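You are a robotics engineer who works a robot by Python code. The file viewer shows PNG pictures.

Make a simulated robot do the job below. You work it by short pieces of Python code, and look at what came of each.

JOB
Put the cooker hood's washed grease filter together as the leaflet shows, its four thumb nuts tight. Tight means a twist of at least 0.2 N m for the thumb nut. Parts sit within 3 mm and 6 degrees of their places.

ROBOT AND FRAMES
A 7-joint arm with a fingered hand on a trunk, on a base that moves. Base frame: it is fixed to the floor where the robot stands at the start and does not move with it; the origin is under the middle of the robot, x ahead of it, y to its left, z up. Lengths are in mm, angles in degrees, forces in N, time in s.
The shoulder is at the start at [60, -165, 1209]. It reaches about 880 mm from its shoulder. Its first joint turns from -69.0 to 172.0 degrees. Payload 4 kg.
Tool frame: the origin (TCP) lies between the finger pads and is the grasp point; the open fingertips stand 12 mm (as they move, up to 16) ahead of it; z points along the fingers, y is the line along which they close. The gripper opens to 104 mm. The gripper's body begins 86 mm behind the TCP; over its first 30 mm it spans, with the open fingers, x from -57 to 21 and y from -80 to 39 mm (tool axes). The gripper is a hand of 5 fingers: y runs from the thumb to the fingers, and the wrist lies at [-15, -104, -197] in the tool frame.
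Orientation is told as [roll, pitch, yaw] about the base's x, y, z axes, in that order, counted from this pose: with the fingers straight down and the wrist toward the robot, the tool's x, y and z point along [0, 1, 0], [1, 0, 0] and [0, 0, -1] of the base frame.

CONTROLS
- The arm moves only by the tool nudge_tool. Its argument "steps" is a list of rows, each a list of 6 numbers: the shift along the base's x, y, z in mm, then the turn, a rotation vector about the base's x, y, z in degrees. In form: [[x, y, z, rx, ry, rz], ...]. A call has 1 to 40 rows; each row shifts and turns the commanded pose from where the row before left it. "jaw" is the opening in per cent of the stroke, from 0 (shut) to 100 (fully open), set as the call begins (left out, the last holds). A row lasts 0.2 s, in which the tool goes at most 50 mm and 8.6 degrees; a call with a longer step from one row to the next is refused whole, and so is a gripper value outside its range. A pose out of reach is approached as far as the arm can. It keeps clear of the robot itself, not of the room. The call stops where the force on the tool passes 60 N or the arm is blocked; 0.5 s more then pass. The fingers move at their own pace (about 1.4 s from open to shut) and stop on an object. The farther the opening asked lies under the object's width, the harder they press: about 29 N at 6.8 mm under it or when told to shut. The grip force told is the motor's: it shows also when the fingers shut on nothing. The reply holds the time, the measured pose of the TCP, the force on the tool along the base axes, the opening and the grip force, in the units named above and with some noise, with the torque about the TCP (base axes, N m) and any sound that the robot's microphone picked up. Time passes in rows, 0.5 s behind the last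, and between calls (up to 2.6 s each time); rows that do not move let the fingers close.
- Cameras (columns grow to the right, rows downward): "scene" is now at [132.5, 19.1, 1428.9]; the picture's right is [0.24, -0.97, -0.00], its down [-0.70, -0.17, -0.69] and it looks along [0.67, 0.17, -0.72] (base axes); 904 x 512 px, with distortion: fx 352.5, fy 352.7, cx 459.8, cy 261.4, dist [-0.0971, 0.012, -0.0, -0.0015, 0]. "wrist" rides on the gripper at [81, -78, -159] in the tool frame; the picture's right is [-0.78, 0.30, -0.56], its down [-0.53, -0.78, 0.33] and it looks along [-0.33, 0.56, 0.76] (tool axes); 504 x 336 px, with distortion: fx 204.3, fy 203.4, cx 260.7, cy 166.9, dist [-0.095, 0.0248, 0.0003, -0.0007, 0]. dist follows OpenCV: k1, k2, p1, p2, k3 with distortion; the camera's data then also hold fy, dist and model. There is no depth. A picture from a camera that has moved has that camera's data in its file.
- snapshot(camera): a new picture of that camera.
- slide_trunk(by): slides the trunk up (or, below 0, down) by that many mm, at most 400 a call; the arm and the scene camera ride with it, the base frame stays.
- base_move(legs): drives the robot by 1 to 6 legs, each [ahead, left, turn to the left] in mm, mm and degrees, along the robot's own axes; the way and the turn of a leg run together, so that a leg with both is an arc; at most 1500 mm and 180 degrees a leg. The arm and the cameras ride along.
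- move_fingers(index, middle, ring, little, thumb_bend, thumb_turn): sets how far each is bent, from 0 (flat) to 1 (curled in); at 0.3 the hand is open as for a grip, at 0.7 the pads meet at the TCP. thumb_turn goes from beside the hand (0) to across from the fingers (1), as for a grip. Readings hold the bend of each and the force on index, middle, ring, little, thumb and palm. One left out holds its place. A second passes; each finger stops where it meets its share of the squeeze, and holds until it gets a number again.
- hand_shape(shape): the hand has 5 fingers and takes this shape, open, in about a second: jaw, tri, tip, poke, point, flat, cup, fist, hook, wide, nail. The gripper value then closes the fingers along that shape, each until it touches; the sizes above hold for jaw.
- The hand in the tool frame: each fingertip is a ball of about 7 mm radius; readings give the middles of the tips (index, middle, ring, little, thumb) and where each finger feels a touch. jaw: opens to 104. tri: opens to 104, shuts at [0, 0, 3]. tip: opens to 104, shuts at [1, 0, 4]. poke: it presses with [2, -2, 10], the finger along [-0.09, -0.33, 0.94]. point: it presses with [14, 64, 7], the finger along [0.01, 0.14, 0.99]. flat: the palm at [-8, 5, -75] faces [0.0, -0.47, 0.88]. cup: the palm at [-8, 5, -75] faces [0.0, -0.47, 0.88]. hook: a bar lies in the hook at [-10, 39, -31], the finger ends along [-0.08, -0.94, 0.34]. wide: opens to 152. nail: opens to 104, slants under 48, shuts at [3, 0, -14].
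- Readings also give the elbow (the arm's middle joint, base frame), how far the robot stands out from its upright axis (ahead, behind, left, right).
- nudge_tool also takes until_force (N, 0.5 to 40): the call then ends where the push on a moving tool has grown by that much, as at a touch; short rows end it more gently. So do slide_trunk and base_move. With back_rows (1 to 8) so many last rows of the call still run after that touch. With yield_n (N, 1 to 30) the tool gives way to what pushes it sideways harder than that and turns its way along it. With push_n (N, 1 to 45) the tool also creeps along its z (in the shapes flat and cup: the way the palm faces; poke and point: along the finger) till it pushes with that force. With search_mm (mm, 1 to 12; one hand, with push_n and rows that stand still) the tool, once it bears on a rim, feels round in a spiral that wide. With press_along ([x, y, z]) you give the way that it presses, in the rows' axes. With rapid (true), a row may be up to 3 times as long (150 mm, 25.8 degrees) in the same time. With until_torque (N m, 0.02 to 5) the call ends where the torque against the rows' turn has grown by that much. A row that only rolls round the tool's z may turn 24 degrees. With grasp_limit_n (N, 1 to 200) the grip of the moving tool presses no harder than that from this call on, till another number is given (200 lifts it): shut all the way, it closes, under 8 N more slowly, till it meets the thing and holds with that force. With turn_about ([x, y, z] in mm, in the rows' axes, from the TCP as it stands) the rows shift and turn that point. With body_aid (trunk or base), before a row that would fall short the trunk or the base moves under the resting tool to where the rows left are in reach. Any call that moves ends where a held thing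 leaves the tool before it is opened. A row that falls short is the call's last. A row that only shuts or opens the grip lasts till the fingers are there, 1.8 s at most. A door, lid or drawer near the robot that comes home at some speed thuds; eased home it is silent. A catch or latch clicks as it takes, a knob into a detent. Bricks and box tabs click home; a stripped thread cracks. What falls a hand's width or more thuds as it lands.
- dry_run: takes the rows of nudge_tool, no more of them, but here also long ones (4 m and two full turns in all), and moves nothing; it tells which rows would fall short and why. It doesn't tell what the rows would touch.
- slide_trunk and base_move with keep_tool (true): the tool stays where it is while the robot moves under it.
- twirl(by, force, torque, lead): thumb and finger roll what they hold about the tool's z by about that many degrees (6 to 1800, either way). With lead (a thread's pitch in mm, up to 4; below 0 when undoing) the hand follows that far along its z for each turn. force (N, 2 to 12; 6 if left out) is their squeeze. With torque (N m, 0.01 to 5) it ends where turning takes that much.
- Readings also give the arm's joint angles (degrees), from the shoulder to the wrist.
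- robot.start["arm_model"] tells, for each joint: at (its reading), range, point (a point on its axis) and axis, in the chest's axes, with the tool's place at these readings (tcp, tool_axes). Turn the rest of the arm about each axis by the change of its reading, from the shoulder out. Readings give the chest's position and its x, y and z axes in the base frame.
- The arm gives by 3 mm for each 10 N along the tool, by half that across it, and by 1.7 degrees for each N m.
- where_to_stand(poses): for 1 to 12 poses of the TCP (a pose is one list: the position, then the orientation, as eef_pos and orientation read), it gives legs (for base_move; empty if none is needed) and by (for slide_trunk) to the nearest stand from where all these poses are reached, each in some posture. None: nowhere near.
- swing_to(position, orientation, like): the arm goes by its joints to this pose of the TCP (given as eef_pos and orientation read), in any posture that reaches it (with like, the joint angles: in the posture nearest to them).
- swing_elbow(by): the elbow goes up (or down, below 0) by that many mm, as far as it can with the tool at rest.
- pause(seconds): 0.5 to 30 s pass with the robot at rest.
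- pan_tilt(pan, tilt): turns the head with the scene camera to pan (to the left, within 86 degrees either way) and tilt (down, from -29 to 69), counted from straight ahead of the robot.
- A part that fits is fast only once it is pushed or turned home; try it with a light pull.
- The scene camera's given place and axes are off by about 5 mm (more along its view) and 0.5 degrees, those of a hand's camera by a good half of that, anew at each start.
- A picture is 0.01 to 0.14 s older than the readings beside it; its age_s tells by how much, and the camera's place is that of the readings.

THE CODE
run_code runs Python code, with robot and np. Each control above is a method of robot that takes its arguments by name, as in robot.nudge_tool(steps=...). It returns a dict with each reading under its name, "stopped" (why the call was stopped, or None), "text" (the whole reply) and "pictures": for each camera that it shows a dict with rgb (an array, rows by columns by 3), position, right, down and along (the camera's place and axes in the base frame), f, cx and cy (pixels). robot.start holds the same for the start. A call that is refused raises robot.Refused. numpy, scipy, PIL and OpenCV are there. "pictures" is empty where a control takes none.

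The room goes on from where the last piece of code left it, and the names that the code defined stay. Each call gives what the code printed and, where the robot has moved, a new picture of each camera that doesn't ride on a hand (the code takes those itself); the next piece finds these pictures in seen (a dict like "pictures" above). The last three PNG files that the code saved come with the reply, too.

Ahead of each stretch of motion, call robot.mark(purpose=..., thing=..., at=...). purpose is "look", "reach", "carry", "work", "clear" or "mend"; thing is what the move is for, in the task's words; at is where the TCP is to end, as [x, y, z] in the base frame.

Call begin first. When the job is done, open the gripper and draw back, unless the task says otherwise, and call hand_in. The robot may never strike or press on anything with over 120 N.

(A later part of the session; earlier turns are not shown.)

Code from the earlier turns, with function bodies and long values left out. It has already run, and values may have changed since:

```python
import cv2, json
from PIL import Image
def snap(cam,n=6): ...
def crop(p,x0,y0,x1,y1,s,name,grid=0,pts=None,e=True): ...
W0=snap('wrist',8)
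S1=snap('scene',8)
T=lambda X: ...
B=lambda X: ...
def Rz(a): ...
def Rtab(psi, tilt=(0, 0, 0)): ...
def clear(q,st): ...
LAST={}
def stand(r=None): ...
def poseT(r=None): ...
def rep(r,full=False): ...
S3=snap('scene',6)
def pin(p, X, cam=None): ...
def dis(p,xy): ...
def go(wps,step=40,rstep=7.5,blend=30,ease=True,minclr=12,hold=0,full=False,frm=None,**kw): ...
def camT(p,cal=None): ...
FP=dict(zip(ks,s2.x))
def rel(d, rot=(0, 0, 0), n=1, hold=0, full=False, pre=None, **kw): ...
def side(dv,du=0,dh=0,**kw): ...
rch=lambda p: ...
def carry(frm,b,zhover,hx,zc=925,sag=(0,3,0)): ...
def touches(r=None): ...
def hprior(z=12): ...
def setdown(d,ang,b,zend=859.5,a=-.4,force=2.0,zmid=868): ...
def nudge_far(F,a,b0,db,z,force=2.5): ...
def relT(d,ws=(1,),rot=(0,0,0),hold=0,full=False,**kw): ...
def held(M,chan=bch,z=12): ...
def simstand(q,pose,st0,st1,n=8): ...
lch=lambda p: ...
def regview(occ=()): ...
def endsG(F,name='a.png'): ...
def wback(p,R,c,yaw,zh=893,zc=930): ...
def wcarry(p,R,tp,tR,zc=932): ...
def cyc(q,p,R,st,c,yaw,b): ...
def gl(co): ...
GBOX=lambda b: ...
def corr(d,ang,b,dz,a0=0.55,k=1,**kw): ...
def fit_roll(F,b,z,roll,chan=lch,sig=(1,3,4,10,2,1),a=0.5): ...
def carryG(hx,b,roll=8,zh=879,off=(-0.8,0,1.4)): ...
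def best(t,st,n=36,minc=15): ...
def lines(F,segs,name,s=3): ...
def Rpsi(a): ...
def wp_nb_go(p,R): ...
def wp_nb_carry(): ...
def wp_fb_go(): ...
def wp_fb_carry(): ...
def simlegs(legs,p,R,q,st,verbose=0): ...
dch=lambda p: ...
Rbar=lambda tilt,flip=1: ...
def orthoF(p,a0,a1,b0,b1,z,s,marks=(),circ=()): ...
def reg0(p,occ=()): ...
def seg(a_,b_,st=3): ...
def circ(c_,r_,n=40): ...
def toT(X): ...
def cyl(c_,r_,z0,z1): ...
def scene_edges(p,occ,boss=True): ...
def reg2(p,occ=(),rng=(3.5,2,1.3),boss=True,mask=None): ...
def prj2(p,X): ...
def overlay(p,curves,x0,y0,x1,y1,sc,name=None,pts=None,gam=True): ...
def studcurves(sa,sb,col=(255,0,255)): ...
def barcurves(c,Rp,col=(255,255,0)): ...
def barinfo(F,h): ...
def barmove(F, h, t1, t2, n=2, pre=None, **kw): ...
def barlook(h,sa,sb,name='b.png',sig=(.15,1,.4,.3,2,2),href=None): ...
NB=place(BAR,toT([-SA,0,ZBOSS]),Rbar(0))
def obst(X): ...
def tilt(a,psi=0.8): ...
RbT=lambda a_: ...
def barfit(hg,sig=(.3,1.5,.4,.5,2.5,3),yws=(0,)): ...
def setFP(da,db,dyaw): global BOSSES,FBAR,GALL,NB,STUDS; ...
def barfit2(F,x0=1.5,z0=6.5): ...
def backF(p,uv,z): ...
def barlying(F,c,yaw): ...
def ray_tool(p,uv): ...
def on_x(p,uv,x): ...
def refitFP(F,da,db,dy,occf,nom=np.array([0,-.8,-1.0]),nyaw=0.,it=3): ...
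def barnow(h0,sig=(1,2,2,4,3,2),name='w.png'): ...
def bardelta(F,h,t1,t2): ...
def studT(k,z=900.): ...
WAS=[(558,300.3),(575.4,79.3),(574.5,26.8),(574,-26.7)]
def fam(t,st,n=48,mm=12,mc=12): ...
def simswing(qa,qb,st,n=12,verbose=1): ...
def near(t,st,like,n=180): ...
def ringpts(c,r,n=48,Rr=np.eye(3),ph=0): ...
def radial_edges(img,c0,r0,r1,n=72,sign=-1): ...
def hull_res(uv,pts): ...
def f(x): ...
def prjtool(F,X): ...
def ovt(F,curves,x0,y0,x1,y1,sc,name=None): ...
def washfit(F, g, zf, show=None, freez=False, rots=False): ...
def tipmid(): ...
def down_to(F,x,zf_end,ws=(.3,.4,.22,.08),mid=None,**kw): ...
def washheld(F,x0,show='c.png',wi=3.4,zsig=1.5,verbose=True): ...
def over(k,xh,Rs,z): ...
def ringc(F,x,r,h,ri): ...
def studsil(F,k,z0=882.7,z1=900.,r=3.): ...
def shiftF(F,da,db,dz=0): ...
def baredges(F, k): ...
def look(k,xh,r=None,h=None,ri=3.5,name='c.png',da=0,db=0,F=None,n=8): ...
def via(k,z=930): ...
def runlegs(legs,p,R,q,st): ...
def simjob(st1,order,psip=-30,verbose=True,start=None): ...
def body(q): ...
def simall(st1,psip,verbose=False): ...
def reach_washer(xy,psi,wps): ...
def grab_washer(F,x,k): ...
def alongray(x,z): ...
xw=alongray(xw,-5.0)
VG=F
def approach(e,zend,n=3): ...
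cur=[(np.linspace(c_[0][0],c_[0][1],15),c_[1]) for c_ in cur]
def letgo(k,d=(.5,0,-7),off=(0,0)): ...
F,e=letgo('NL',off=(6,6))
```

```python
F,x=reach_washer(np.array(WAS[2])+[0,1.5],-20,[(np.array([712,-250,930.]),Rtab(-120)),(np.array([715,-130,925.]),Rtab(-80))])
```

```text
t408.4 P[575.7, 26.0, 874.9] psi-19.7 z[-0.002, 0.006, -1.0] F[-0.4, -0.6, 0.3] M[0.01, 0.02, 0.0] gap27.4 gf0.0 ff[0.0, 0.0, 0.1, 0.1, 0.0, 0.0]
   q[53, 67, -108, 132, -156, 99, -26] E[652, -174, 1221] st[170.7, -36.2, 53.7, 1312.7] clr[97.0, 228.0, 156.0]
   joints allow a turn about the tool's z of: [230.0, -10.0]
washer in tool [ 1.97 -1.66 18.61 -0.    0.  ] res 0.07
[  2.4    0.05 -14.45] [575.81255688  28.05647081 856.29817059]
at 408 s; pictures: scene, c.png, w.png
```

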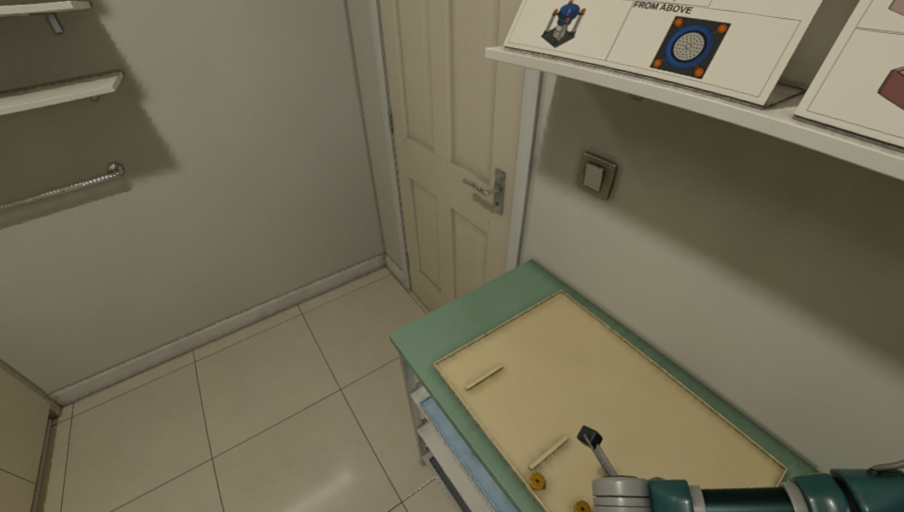

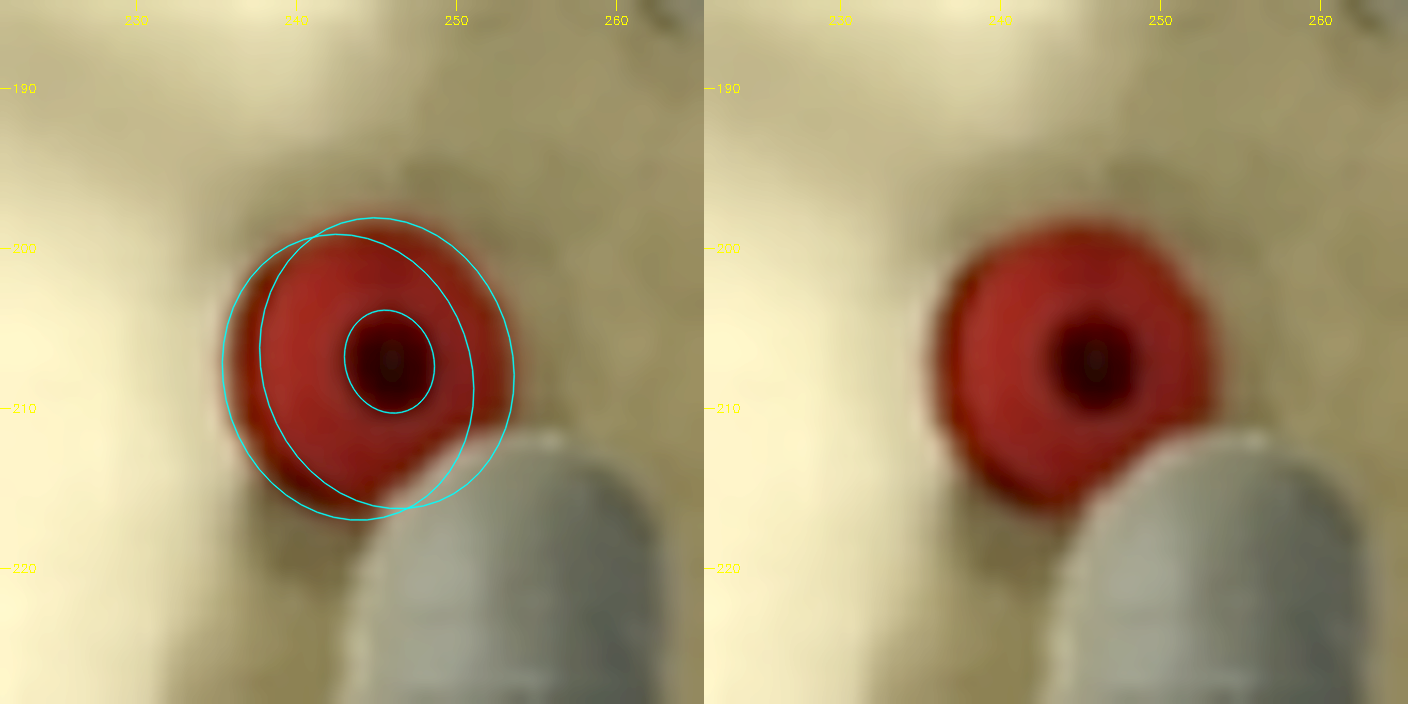

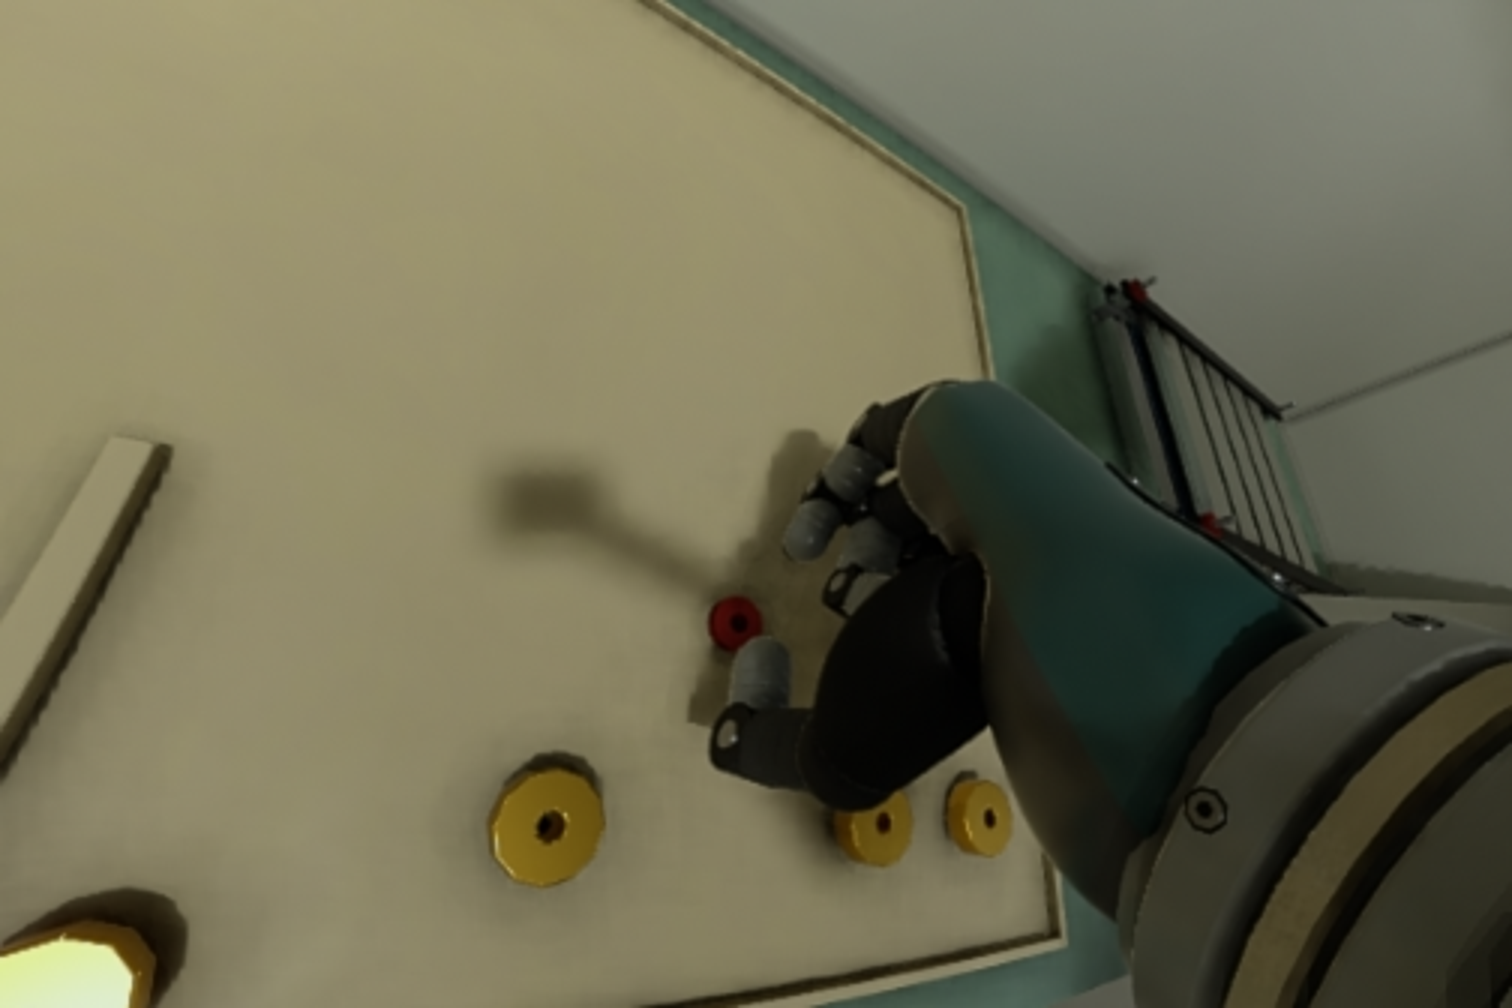

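```python
VN1=F
F,xw=grab_washer(F,x,'FR')
p,R=poseT();q=np.array(LAST['joint angles']);st0=stand();print(st0)
st0b=(st0[0],st0[1],st0[2],1345);pb=p+[0,0,1345-st0[3]]
p2,R2,q2,o=runlegs([[(np.array([800,-50,930.]),Rtab(-25))]],pb,R,q,st0b);print(o)
st1=(173,-310,st0[2],1345)
for k in np.linspace(0,1,6): print(np.round(clear(q2,tuple(np.array(st0b)*(1-k)+np.array(st1)*k))))
print(runlegs([[(studT('FR',920),Rtab(-25)),(studT('FR',882),Rtab(-25))]],p2+[st1[0]-st0[0],st1[1]-st0[1],0],R2,q2,st1)[3])
```

```text
t409.9 P[574.4, 25.5, 849.2] psi-19.7 z[-0.002, 0.006, -1.0] F[0.1, 0.1, -0.3] M[0.04, -0.0, 0.02] gap27.4 gf0.1 ff[0.0, 0.1, 0.0, 0.1, 0.1, 0.0]
   q[51, 65, -108, 128, -158, 97, -24] E[651, -167, 1207] st[170.8, -36.0, 53.8, 1312.7] clr[95.0, 229.0, 169.0]
   joints allow a turn about the tool's z of: [230.0, -10.0]
washer in tool [ 1.55 -0.24 -5.6   0.   -0.  ] res 0.09
t411.1 P[574.8, 26.1, 848.2] psi-19.8 z[0.002, 0.007, -1.0] F[-0.6, 1.2, 4.1] M[-0.02, -0.05, -0.04] gap28.7 gf0.1 ff[2.9, 0.1, 0.0, 0.1, 0.6, 0.0]
   q[51, 65, -109, 128, -158, 96, -24] E[649, -164, 1206] st[170.4, -36.1, 53.8, 1312.8] clr[94.0, 230.0, 170.0]
   mean force: [-0.18, -0.02, 2.61] / touch: [[5.9, 17.5, -6.5], -, -, -, [1.2, -22.0, -7.0]] / joints allow a turn about the tool's z of: [230.0, -10.0]
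t412.2 P[573.5, 25.7, 847.9] psi-19.8 z[0.002, 0.007, -1.0] F[1.4, 0.5, 3.2] M[0.02, -0.05, -0.01] gap13.0 gf4.8 ff[3.9, 0.0, 0.0, 0.0, 0.9, 0.0]
   q[51, 65, -108, 128, -158, 97, -24] E[649, -164, 1204] st[170.5, -36.2, 53.8, 1312.8] clr[94.0, 229.0, 169.0]
   mean force: [0.49, -0.47, 3.41] / touch: [[5.5, 9.5, -7.9], -, -, -, [1.5, -9.5, -11.1]] / joints allow a turn about the tool's z of: [230.0, -10.0]
t413.6 P[573.7, 25.1, 868.2] psi-19.8 z[0.001, 0.007, -1.0] F[0.1, -0.3, 0.1] M[-0.0, -0.03, -0.03] gap12.0 gf4.9 ff[4.7, 0.0, 0.1, 0.0, 4.7, 0.0]
   q[52, 67, -108, 131, -157, 98, -25] E[650, -173, 1215] st[170.6, -36.2, 53.8, 1312.7] clr[95.0, 228.0, 161.0]
   touch: [[1.1, 7.7, -10.0], -, -, -, [1.3, -8.4, -9.6]] / joints allow a turn about the tool's z of: [230.0, -10.0]
   tips[[2.6, 12.8, -13.2], [-9.1, -2.4, -57.3], [-24.3, -4.6, -64.1], [-37.1, -5.4, -70.0], [3.3, -15.2, -15.2]] bend[0.74, 1.0, 1.0, 1.0, 0.5, 1.0]
[ 1.82 -0.31 -5.81  4.54 -5.61]
(np.float64(170.6471308149241), np.float64(-36.23598687264045), np.float64(53.75552291321424), np.float64(1312.7))
[([62, 87, -102, 107, -144, 68, -57], [121.0, 83.0, 74.0, 8.0], True, 5, 68)]
[132.  83.  74.]
[101.  83.  74.]
[71. 83. 74.]
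[46. 84. 73.]
[29. 84. 73.]
[27. 84. 73.]
[([54, 95, -122, 71, -144, 17, -60], [31.0, 6.0, 73.0, 19.0], True, 7, 17)]
at 414 s; pictures: scene, c.png
```

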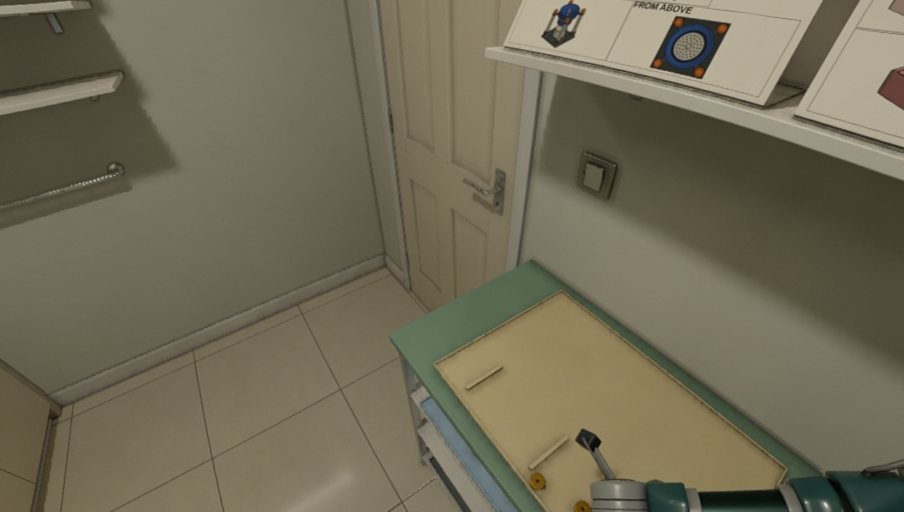

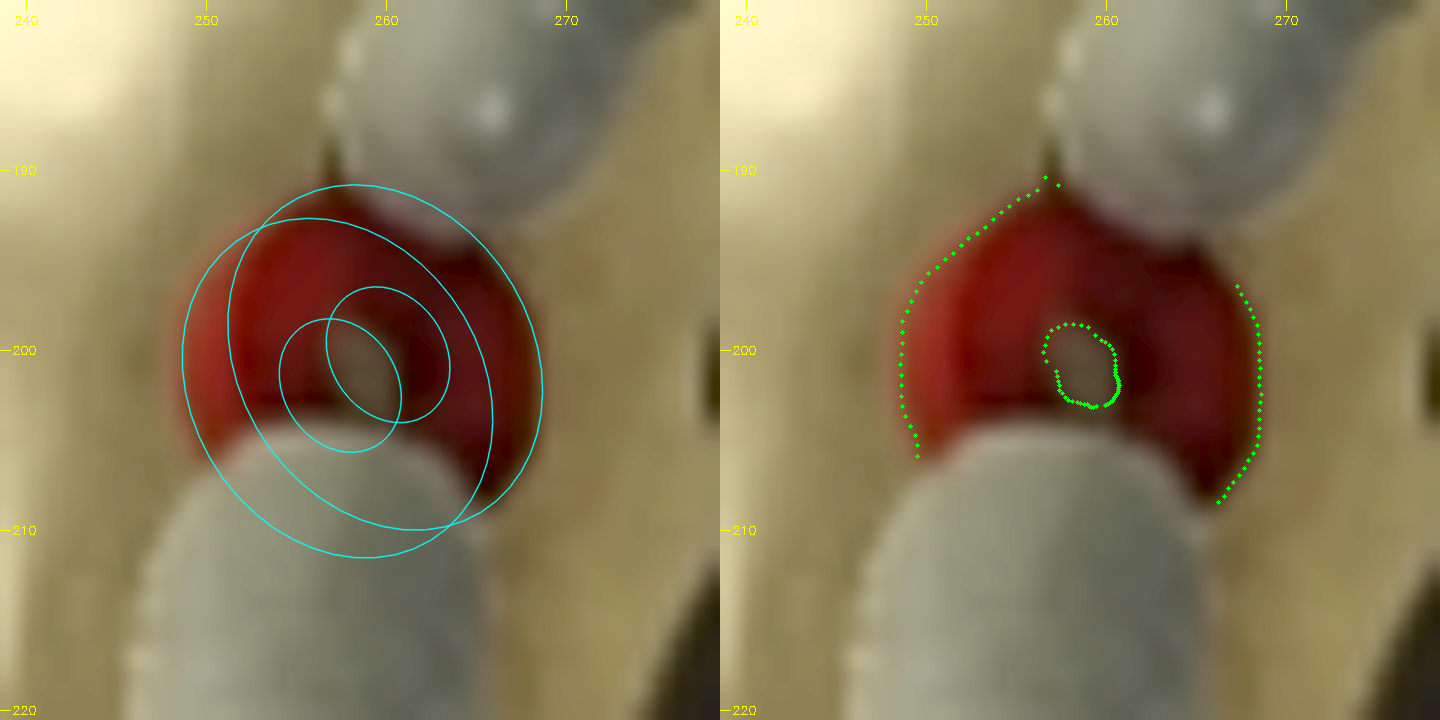

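```python
cand=[]
def scan(name,o,depth=0):
    if isinstance(o,dict) and 'rgb' in o and 'along' in o: cand.append((name,o))
    elif depth<2 and isinstance(o,dict):
        for k,v in list(o.items())[:60]: scan(f'{name}[{k}]',v,depth+1)
    elif depth<2 and isinstance(o,(list,tuple)) and len(o)<80:
        for k,v in enumerate(o): scan(f'{name}[{k}]',v,depth+1)
for n_,o_ in list(globals().items()):
    if not n_.startswith('_') and n_!='cand': scan(n_,o_)
X=np.array([[170,-520,200.],[300,-500,200.]]);seen_=set()
for n_,o_ in cand:
    key=tuple(np.round(o_['position']))
    if key in seen_: continue
    seen_.add(key);oo,RR=camT(o_);cc=(X-oo)@RR;uv=dis(o_,pin(o_,X));h_,w_=o_['rgb'].shape[:2]
    ok=(cc[:,2]>0)&(np.hypot(cc[:,0],cc[:,1])<1.7*cc[:,2])&(uv[:,0]>0)&(uv[:,0]<w_)&(uv[:,1]>0)&(uv[:,1]<h_)
    if ok.any(): print(n_,oo.round(),uv.round(),ok)
print(len(cand),[ (n_,T(o_['position']).round().tolist()) for n_,o_ in cand if o_['f']>300])
```

```text
W0 [ 210.  232. 1420.] [[247. 294.]
 [249. 271.]] [ True  True]
W3 [ 822.   44. 1097.] [[288. 199.]
 [271. 191.]] [ True  True]
views[6] [ 823.   42. 1039.] [[295. 199.]
 [278. 191.]] [ True  True]
views[7] [ 824.   40. 1024.] [[297. 198.]
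 [279. 190.]] [ True  True]
W6 [ 829.   30. 1073.] [[292. 201.]
 [275. 194.]] [ True  True]
F1 [ 878. -222. 1091.] [[287. 247.]
 [268. 242.]] [ True  True]
F2 [ 879. -365. 1074.] [[283. 275.]
 [262. 271.]] [ True  True]
F3 [ 878. -471. 1069.] [[278. 299.]
 [255. 295.]] [ True  True]
F [ 529.  123. 1025.] [[279. 346.]
 [275. 312.]] [False  True]
F4 [ 882. -495. 1044.] [[274. 305.]
 [251. 302.]] [ True  True]
F5 [ 882. -497. 1035.] [[276. 306.]
 [252. 303.]] [ True  True]
F6 [ 880. -497. 1033.] [[281. 306.]
 [257. 304.]] [ True  True]
F7 [ 879. -498. 1055.] [[278. 306.]
 [255. 303.]] [ True  True]
F8 [ 936. -499. 1035.] [[289. 310.]
 [267. 307.]] [ True  True]
VG1 [ 827.  460. 1053.] [[306. 149.]
 [292. 141.]] [ True  True]
VFL [ 875. -264. 1045.] [[291. 256.]
 [270. 251.]] [ True  True]
VB [ 877. -230. 1074.] [[287. 250.]
 [267. 244.]] [ True  True]
GH [ 843.  509. 1028.] [[312. 142.]
 [298. 133.]] [ True  True]
W [ 881. -279. 1081.] [[287. 261.]
 [267. 255.]] [ True  True]
VG5 [ 884. -497. 1057.] [[285. 282.]
 [262. 277.]] [ True  True]
VG6 [ 882. -487. 1092.] [[279. 278.]
 [257. 273.]] [ True  True]
FB1 [ 775. -541. 1074.] [[198. 131.]
 [189. 153.]] [ True  True]
VG [ 792. -288. 1075.] [[254. 180.]
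 [233. 185.]] [ True  True]
VN1 [ 530.  124. 1033.] [[278. 346.]
 [274. 313.]] [False  True]
103 [('seen[scene]', [253.0, 75.0, 1542.0]), ('S0', [134.0, 5.0, 1429.0]), ('S1', [139.0, -15.0, 1439.0]), ('S2', [250.0, -98.0, 1618.0]), ('S', [254.0, 71.0, 1540.0]), ('S3', [256.0, -99.0, 1620.0]), ('views[0]', [134.0, 5.0, 1429.0]), ('views[1]', [139.0, -15.0, 1439.0]), ('views[2]', [250.0, -98.0, 1618.0]), ('views[3]', [256.0, -99.0, 1620.0]), ('OB[0][0]', [134.0, 5.0, 1429.0]), ('OB[1][0]', [134.0, 5.0, 1429.0]), ('OB[2][0]', [134.0, 5.0, 1429.0]), ('OB[3][0]', [134.0, 5.0, 1429.0]), ('OB[4][0]', [134.0, 5.0, 1429.0]), ('OB[5][0]', [134.0, 5.0, 1429.0]), ('OB[6][0]', [134.0, 5.0, 1429.0]), ('OB[7][0]', [139.0, -15.0, 1439.0]), ('OB[8][0]', [139.0, -15.0, 1439.0]), ('OB[9][0]', [139.0, -15.0, 1439.0]), ('OB[10][0]', [139.0, -15.0, 1439.0]), ('OB[11][0]', [139.0, -15.0, 1439.0]), ('OB[12][0]', [139.0, -15.0, 1439.0]), ('OB[13][0]', [139.0, -15.0, 1439.0]), ('OB[14][0]', [250.0, -98.0, 1618.0]), ('OB[15][0]', [250.0, -98.0, 1618.0]), ('OB[16][0]', [250.0, -98.0, 1618.0]), ('OB[17][0]', [250.0, -98.0, 1618.0]), ('OB[18][0]', [250.0, -98.0, 1618.0]), ('OB[19][0]', [250.0, -98.0, 1618.0]), ('OB[20][0]', [256.0, -99.0, 1620.0]), ('OB[21][0]', [256.0, -99.0, 1620.0]), ('OB[22][0]', [256.0, -99.0, 1620.0]), ('OB[23][0]', [256.0, -99.0, 1620.0]), ('OB[24][0]', [256.0, -99.0, 1620.0]), ('OB[25][0]', [256.0, -99.0, 1620.0]), ('S4', [256.0, -99.0, 1620.0]), ('S5', [254.0, 258.0, 1522.0]), ('S6', [254.0, 71.0, 1582.0])]
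at 414 s; pictures: none, as the robot has not moved
```

```python
ims=[]
for o_ in (S1,S3):
    im=o_['rgb'].copy();print(T(o_['along']).round(2))
    for z_ in (0,):
        Xc=ringpts([170,-310,z_],240,90);oo,RR=camT(o_);cc=(Xc-oo)@RR;ok=(cc[:,2]>0)&(np.hypot(cc[:,0],cc[:,1])<1.7*cc[:,2])
        for u_,v_ in dis(o_,pin(o_,Xc[ok])): cv2.circle(im,(int(u_),int(v_)),2,(0,255,255),-1)
    ims.append(im)
Image.fromarray(np.vstack(ims)).save('a.png')
im=cv2.resize(W0['rgb'],None,fx=3,fy=3,interpolation=cv2.INTER_CUBIC);Xc=ringpts([170,-310,0],240,90)
for u_,v_ in dis(W0,pin(W0,Xc)): cv2.circle(im,(int(u_*3),int(v_*3)),2,(0,255,255),-1)
Image.fromarray(im).save('b.png')
```

```text
[ 0.77 -0.08 -0.64]
[ 0.45  0.62 -0.64]
at 414 s; pictures: a.png, b.png
```

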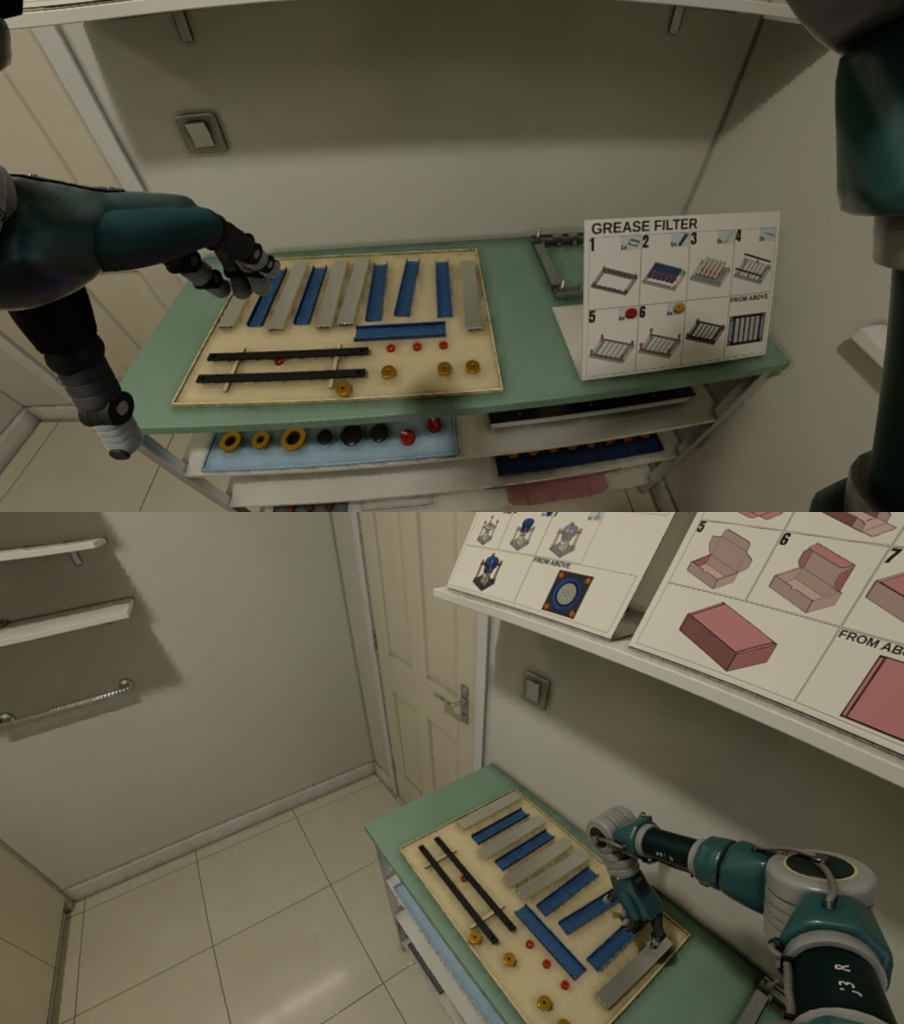

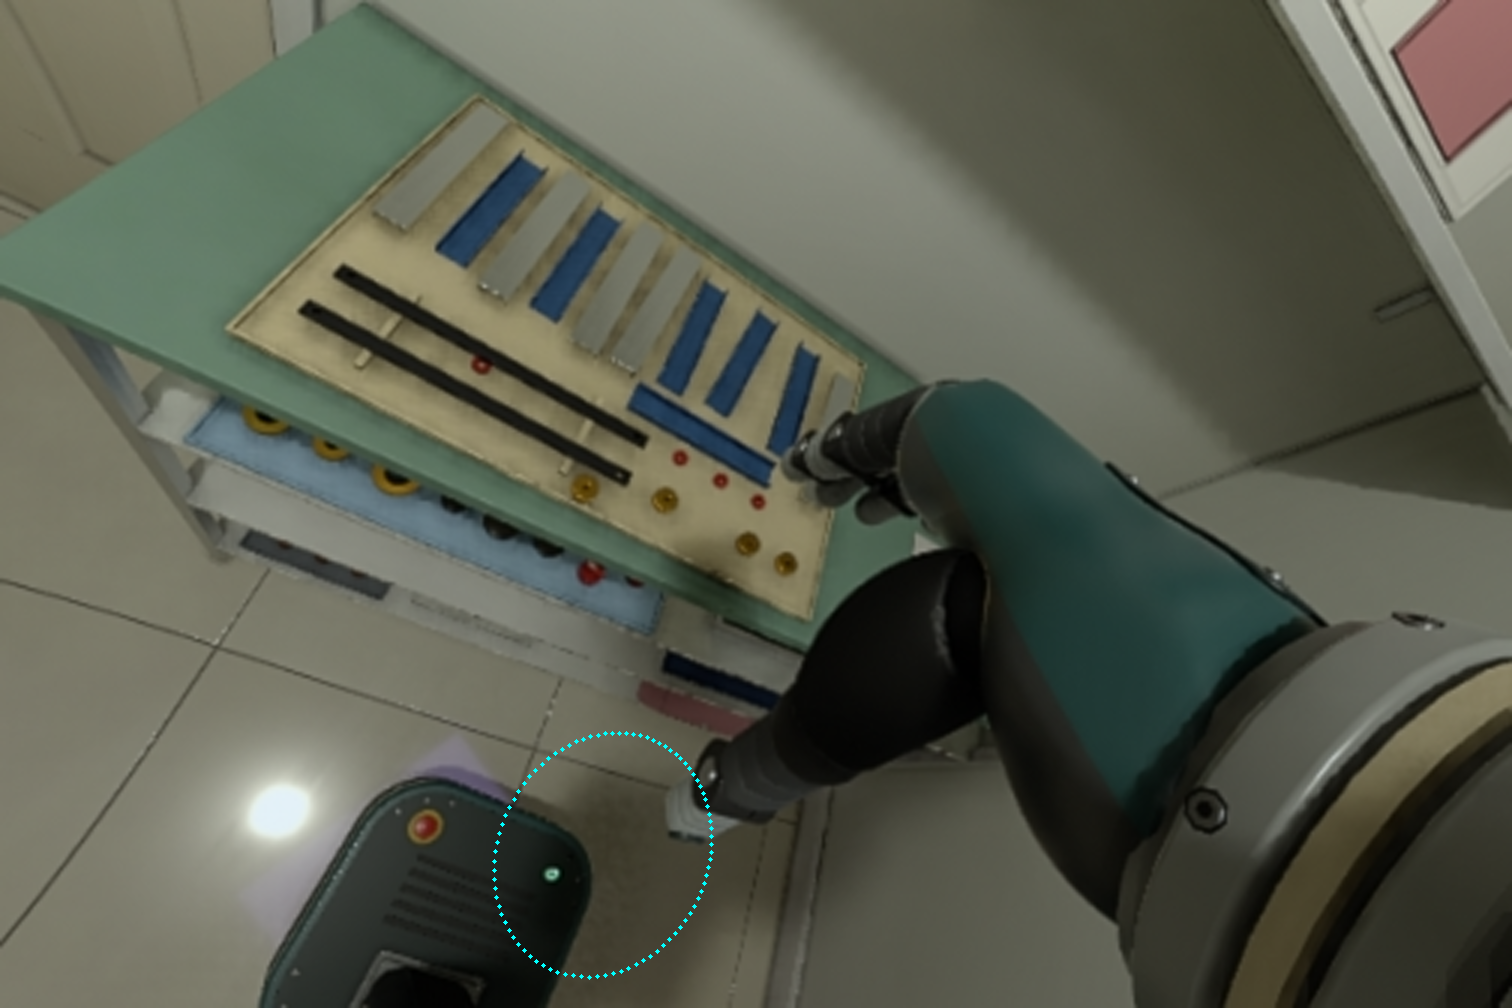

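```python
a=crop(S1,440,380,760,512,5,None,grid=20);Image.fromarray(a).save('a.png')
b=crop(W0,80,190,300,336,7,None,grid=20);Image.fromarray(b).save('b.png')
```

```text
at 414 s; pictures: a.png, b.png
```

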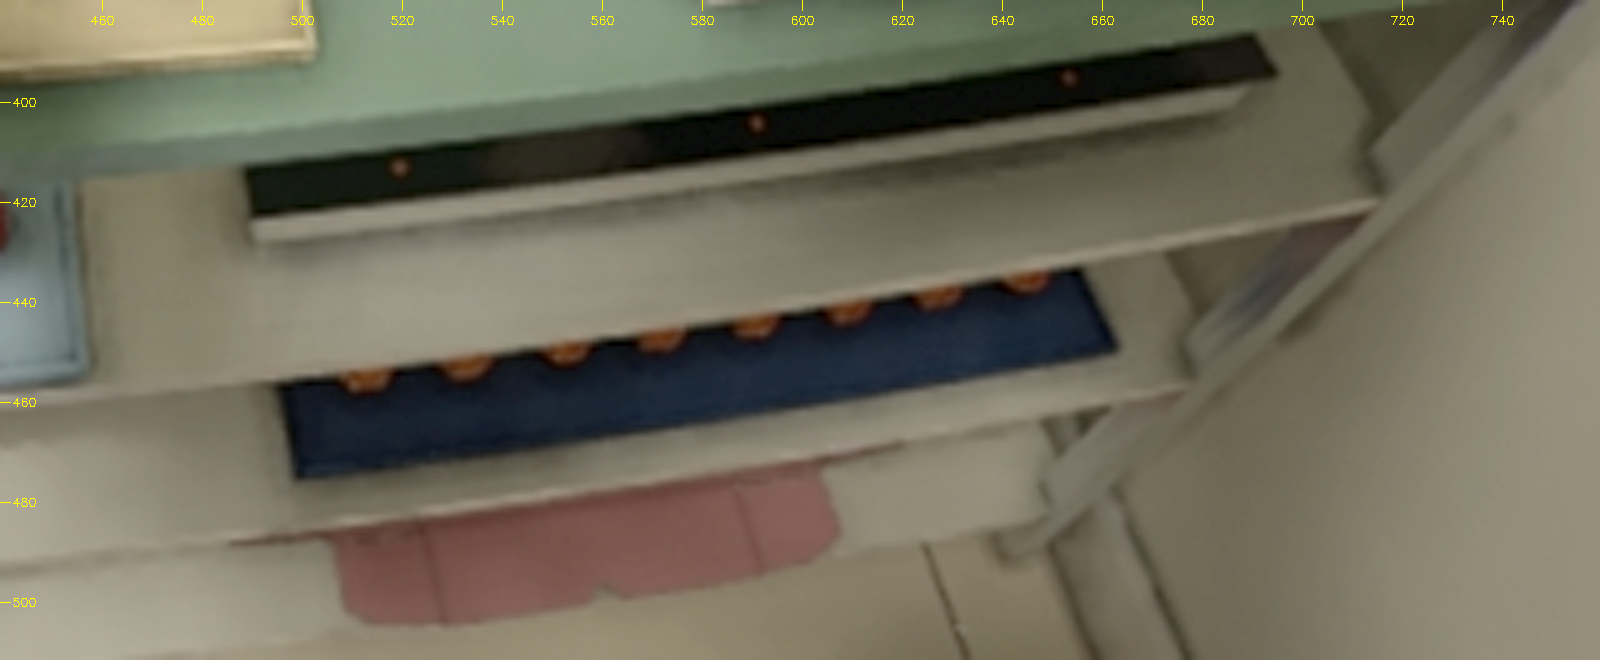

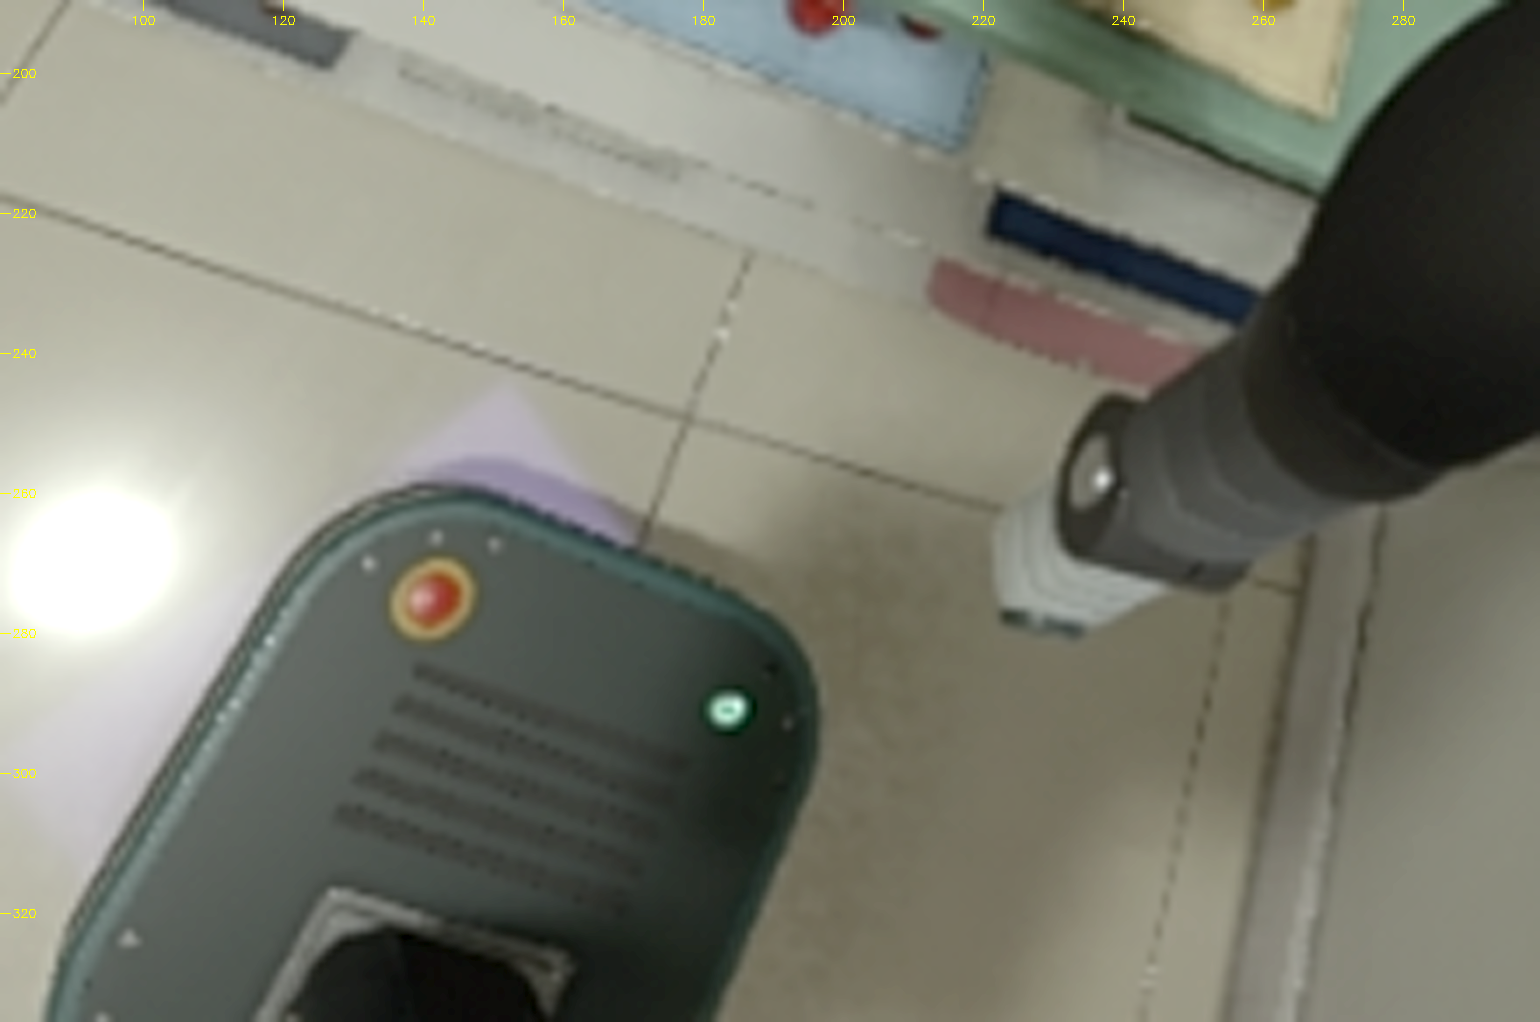

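```python
rep(robot.slide_trunk(by=32))
go([(np.array([805,-50,930.]),Rtab(-25))])
print(touches())
side(-274,du=-1)
print(touches())
F=snap('wrist',8);F['off']=np.zeros(3);reg2(F,NB+FBAR,rng=(8,5,3,1.5,1.2))
Image.fromarray(F['rgb']).resize((1512,1008),Image.BICUBIC).save('w.png')
```

```text
t414.6 P[575.7, 24.1, 898.0] psi-19.7 z[-0.002, 0.004, -1.0] F[0.3, 0.7, -0.1] M[-0.02, 0.03, -0.02] gap12.0 gf5.7 ff[4.6, 0.0, 0.1, 0.0, 4.6, 0.0]
   q[52, 67, -108, 131, -157, 98, -25] E[651, -172, 1246] st[171.1, -37.2, 53.8, 1344.1] clr[118.0, 228.0, 131.0]
   touch: [[0.4, 7.8, -10.3], -, -, -, [0.2, -8.9, -8.9]]
t416.8 P[803.5, -49.0, 932.2] psi-25.0 z[0.002, 0.001, -1.0] F[0.5, 0.5, 0.3] M[0.01, -0.02, 0.01] gap12.0 gf5.1 ff[4.5, 0.0, 0.1, 0.0, 4.5, 0.0]
   q[59, 88, -98, 107, -144, 69, -57] E[625, -265, 1327] st[172.8, -38.4, 53.8, 1344.4] clr[132.0, 78.0, 74.0]
   touch: [[0.8, 8.9, -9.5], -, -, -, [0.0, -8.8, -8.8]] / joints allow a turn about the tool's z of: [280.0, -70.0]
[[0.8, 8.9, -9.5], None, None, None, [0.0, -8.8, -8.8]]
t419.2 P[803.2, -324.0, 931.1] psi-25.1 z[0.002, 0.001, -1.0] F[0.1, -0.4, 0.3] M[-0.01, 0.01, 0.0] gap11.4 gf4.9 ff[4.4, 0.0, 0.0, 0.0, 4.8, 0.0]
   q[59, 88, -98, 107, -144, 69, -57] E[622, -537, 1323] st[173.0, -312.3, 53.7, 1343.7] clr[29.0, 81.0, 74.0]
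   touch: [[0.7, 7.5, -8.3], -, -, -, [-1.3, -10.5, -8.1]]
[[0.7, 7.5, -8.3], None, None, None, [-1.3, -10.5, -8.1]]
reg2 [-0.07  1.19 -2.03 -0.01  0.   -0.06] 165 0.19 tool in frame [ 22.98 133.91 928.7 ]
at 419 s; pictures: scene, w.png
```

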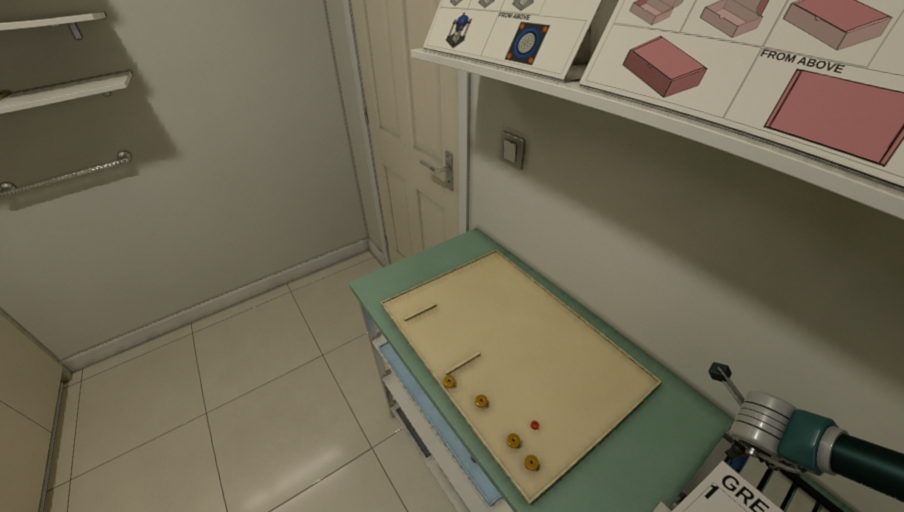

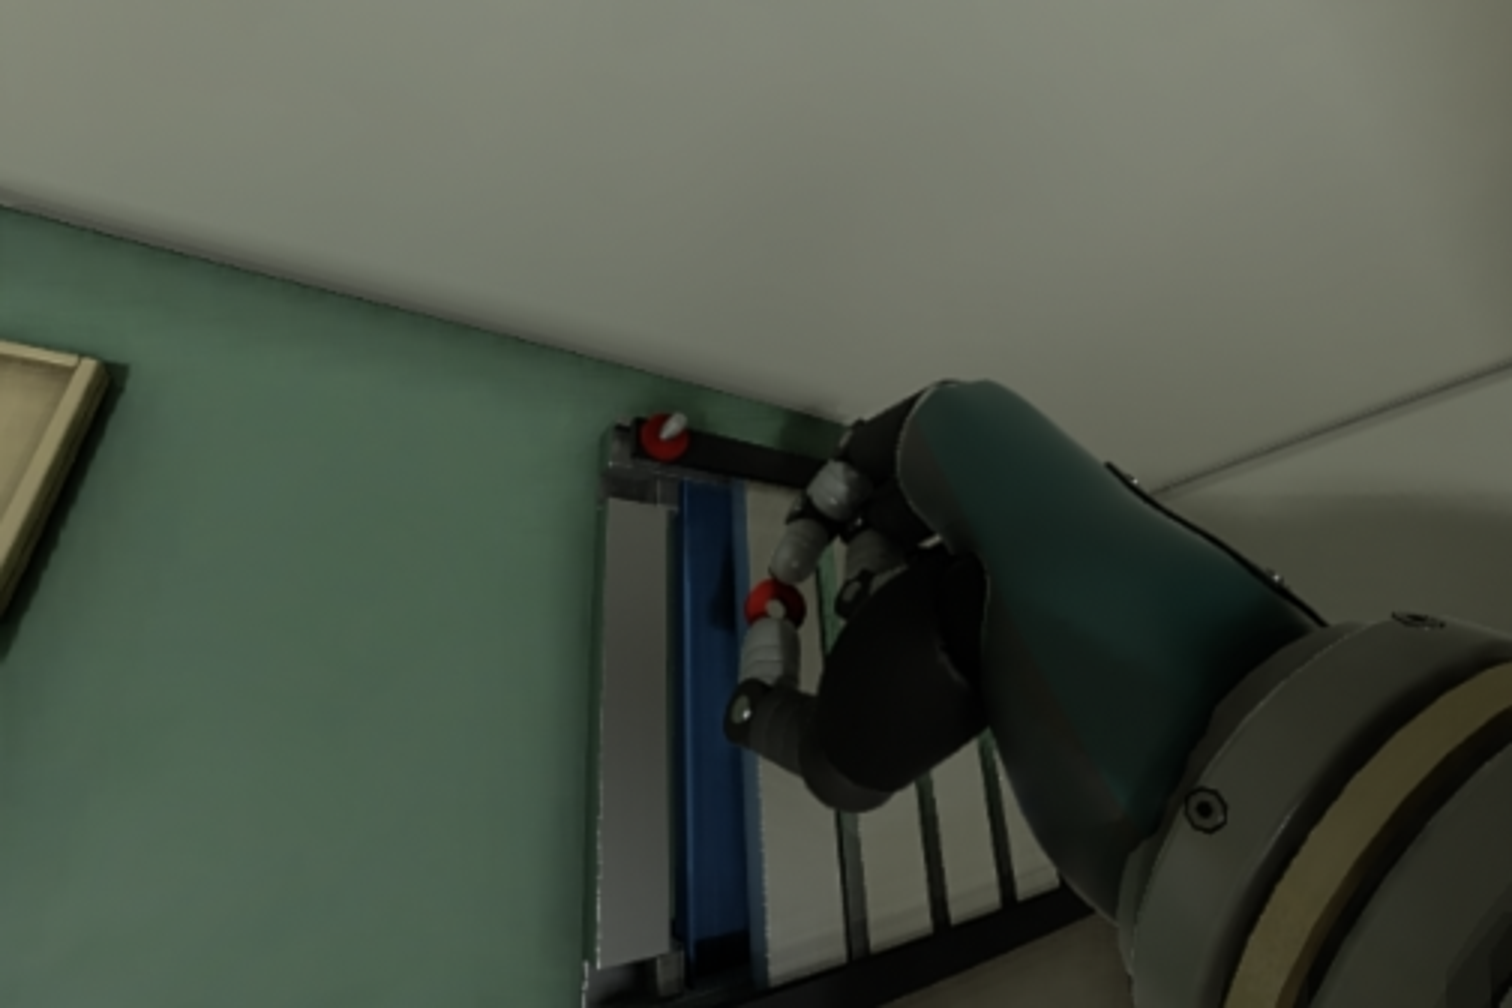

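```python
x2=washheld(F,np.array([0.6,0,-4.2]),wi=3.5,zsig=.4,verbose=False,show='d.png');print(x2.round(2))
xw=x2.copy();Rs=Rtab(-25);tgt=over('FR',xw,Rs,924)
go([(np.array([862,-470,925.]),Rs),(tgt+[-1,0,0],Rs)],blend=30)
print(touches())
F,e=look('FR',xw)
Image.fromarray(F['rgb']).resize((1512,1008),Image.BICUBIC).save('w.png')
```

```text
[  0.71  -0.7   -4.16  -6.3  -16.67]
t421.9 P[882.3, -609.2, 918.5] psi-25.0 z[0.003, 0.002, -1.0] F[0.6, -0.1, -0.3] M[-0.01, 0.03, 0.01] gap11.5 gf4.9 ff[4.8, 0.0, 0.1, 0.0, 4.8, 0.0]
   q[48, 102, -109, 78, -137, 21, -71] E[583, -591, 1376] st[172.4, -314.2, 53.7, 1339.7] clr[77.0, 7.0, 83.0]
   touch: [[-0.9, 7.4, -8.4], -, -, -, [-1.3, -10.2, -7.4]] / joints allow a turn about the tool's z of: [100.0, -80.0]
[[-0.9, 7.4, -8.4], None, None, None, [-1.3, -10.2, -7.4]]
reg2 [ 0.42  0.21 -0.23  0.01  0.   -0.15] 147 0.29 tool in frame [ 102.94 -150.11  916.67]
bar edges [(np.float64(-0.1), np.float64(0.47), 42), (np.float64(0.7), np.float64(0.35), 46)]  underside - stud [ 0.09  0.81 20.83]
at 422 s; pictures: scene, d.png, c.png, w.png
```

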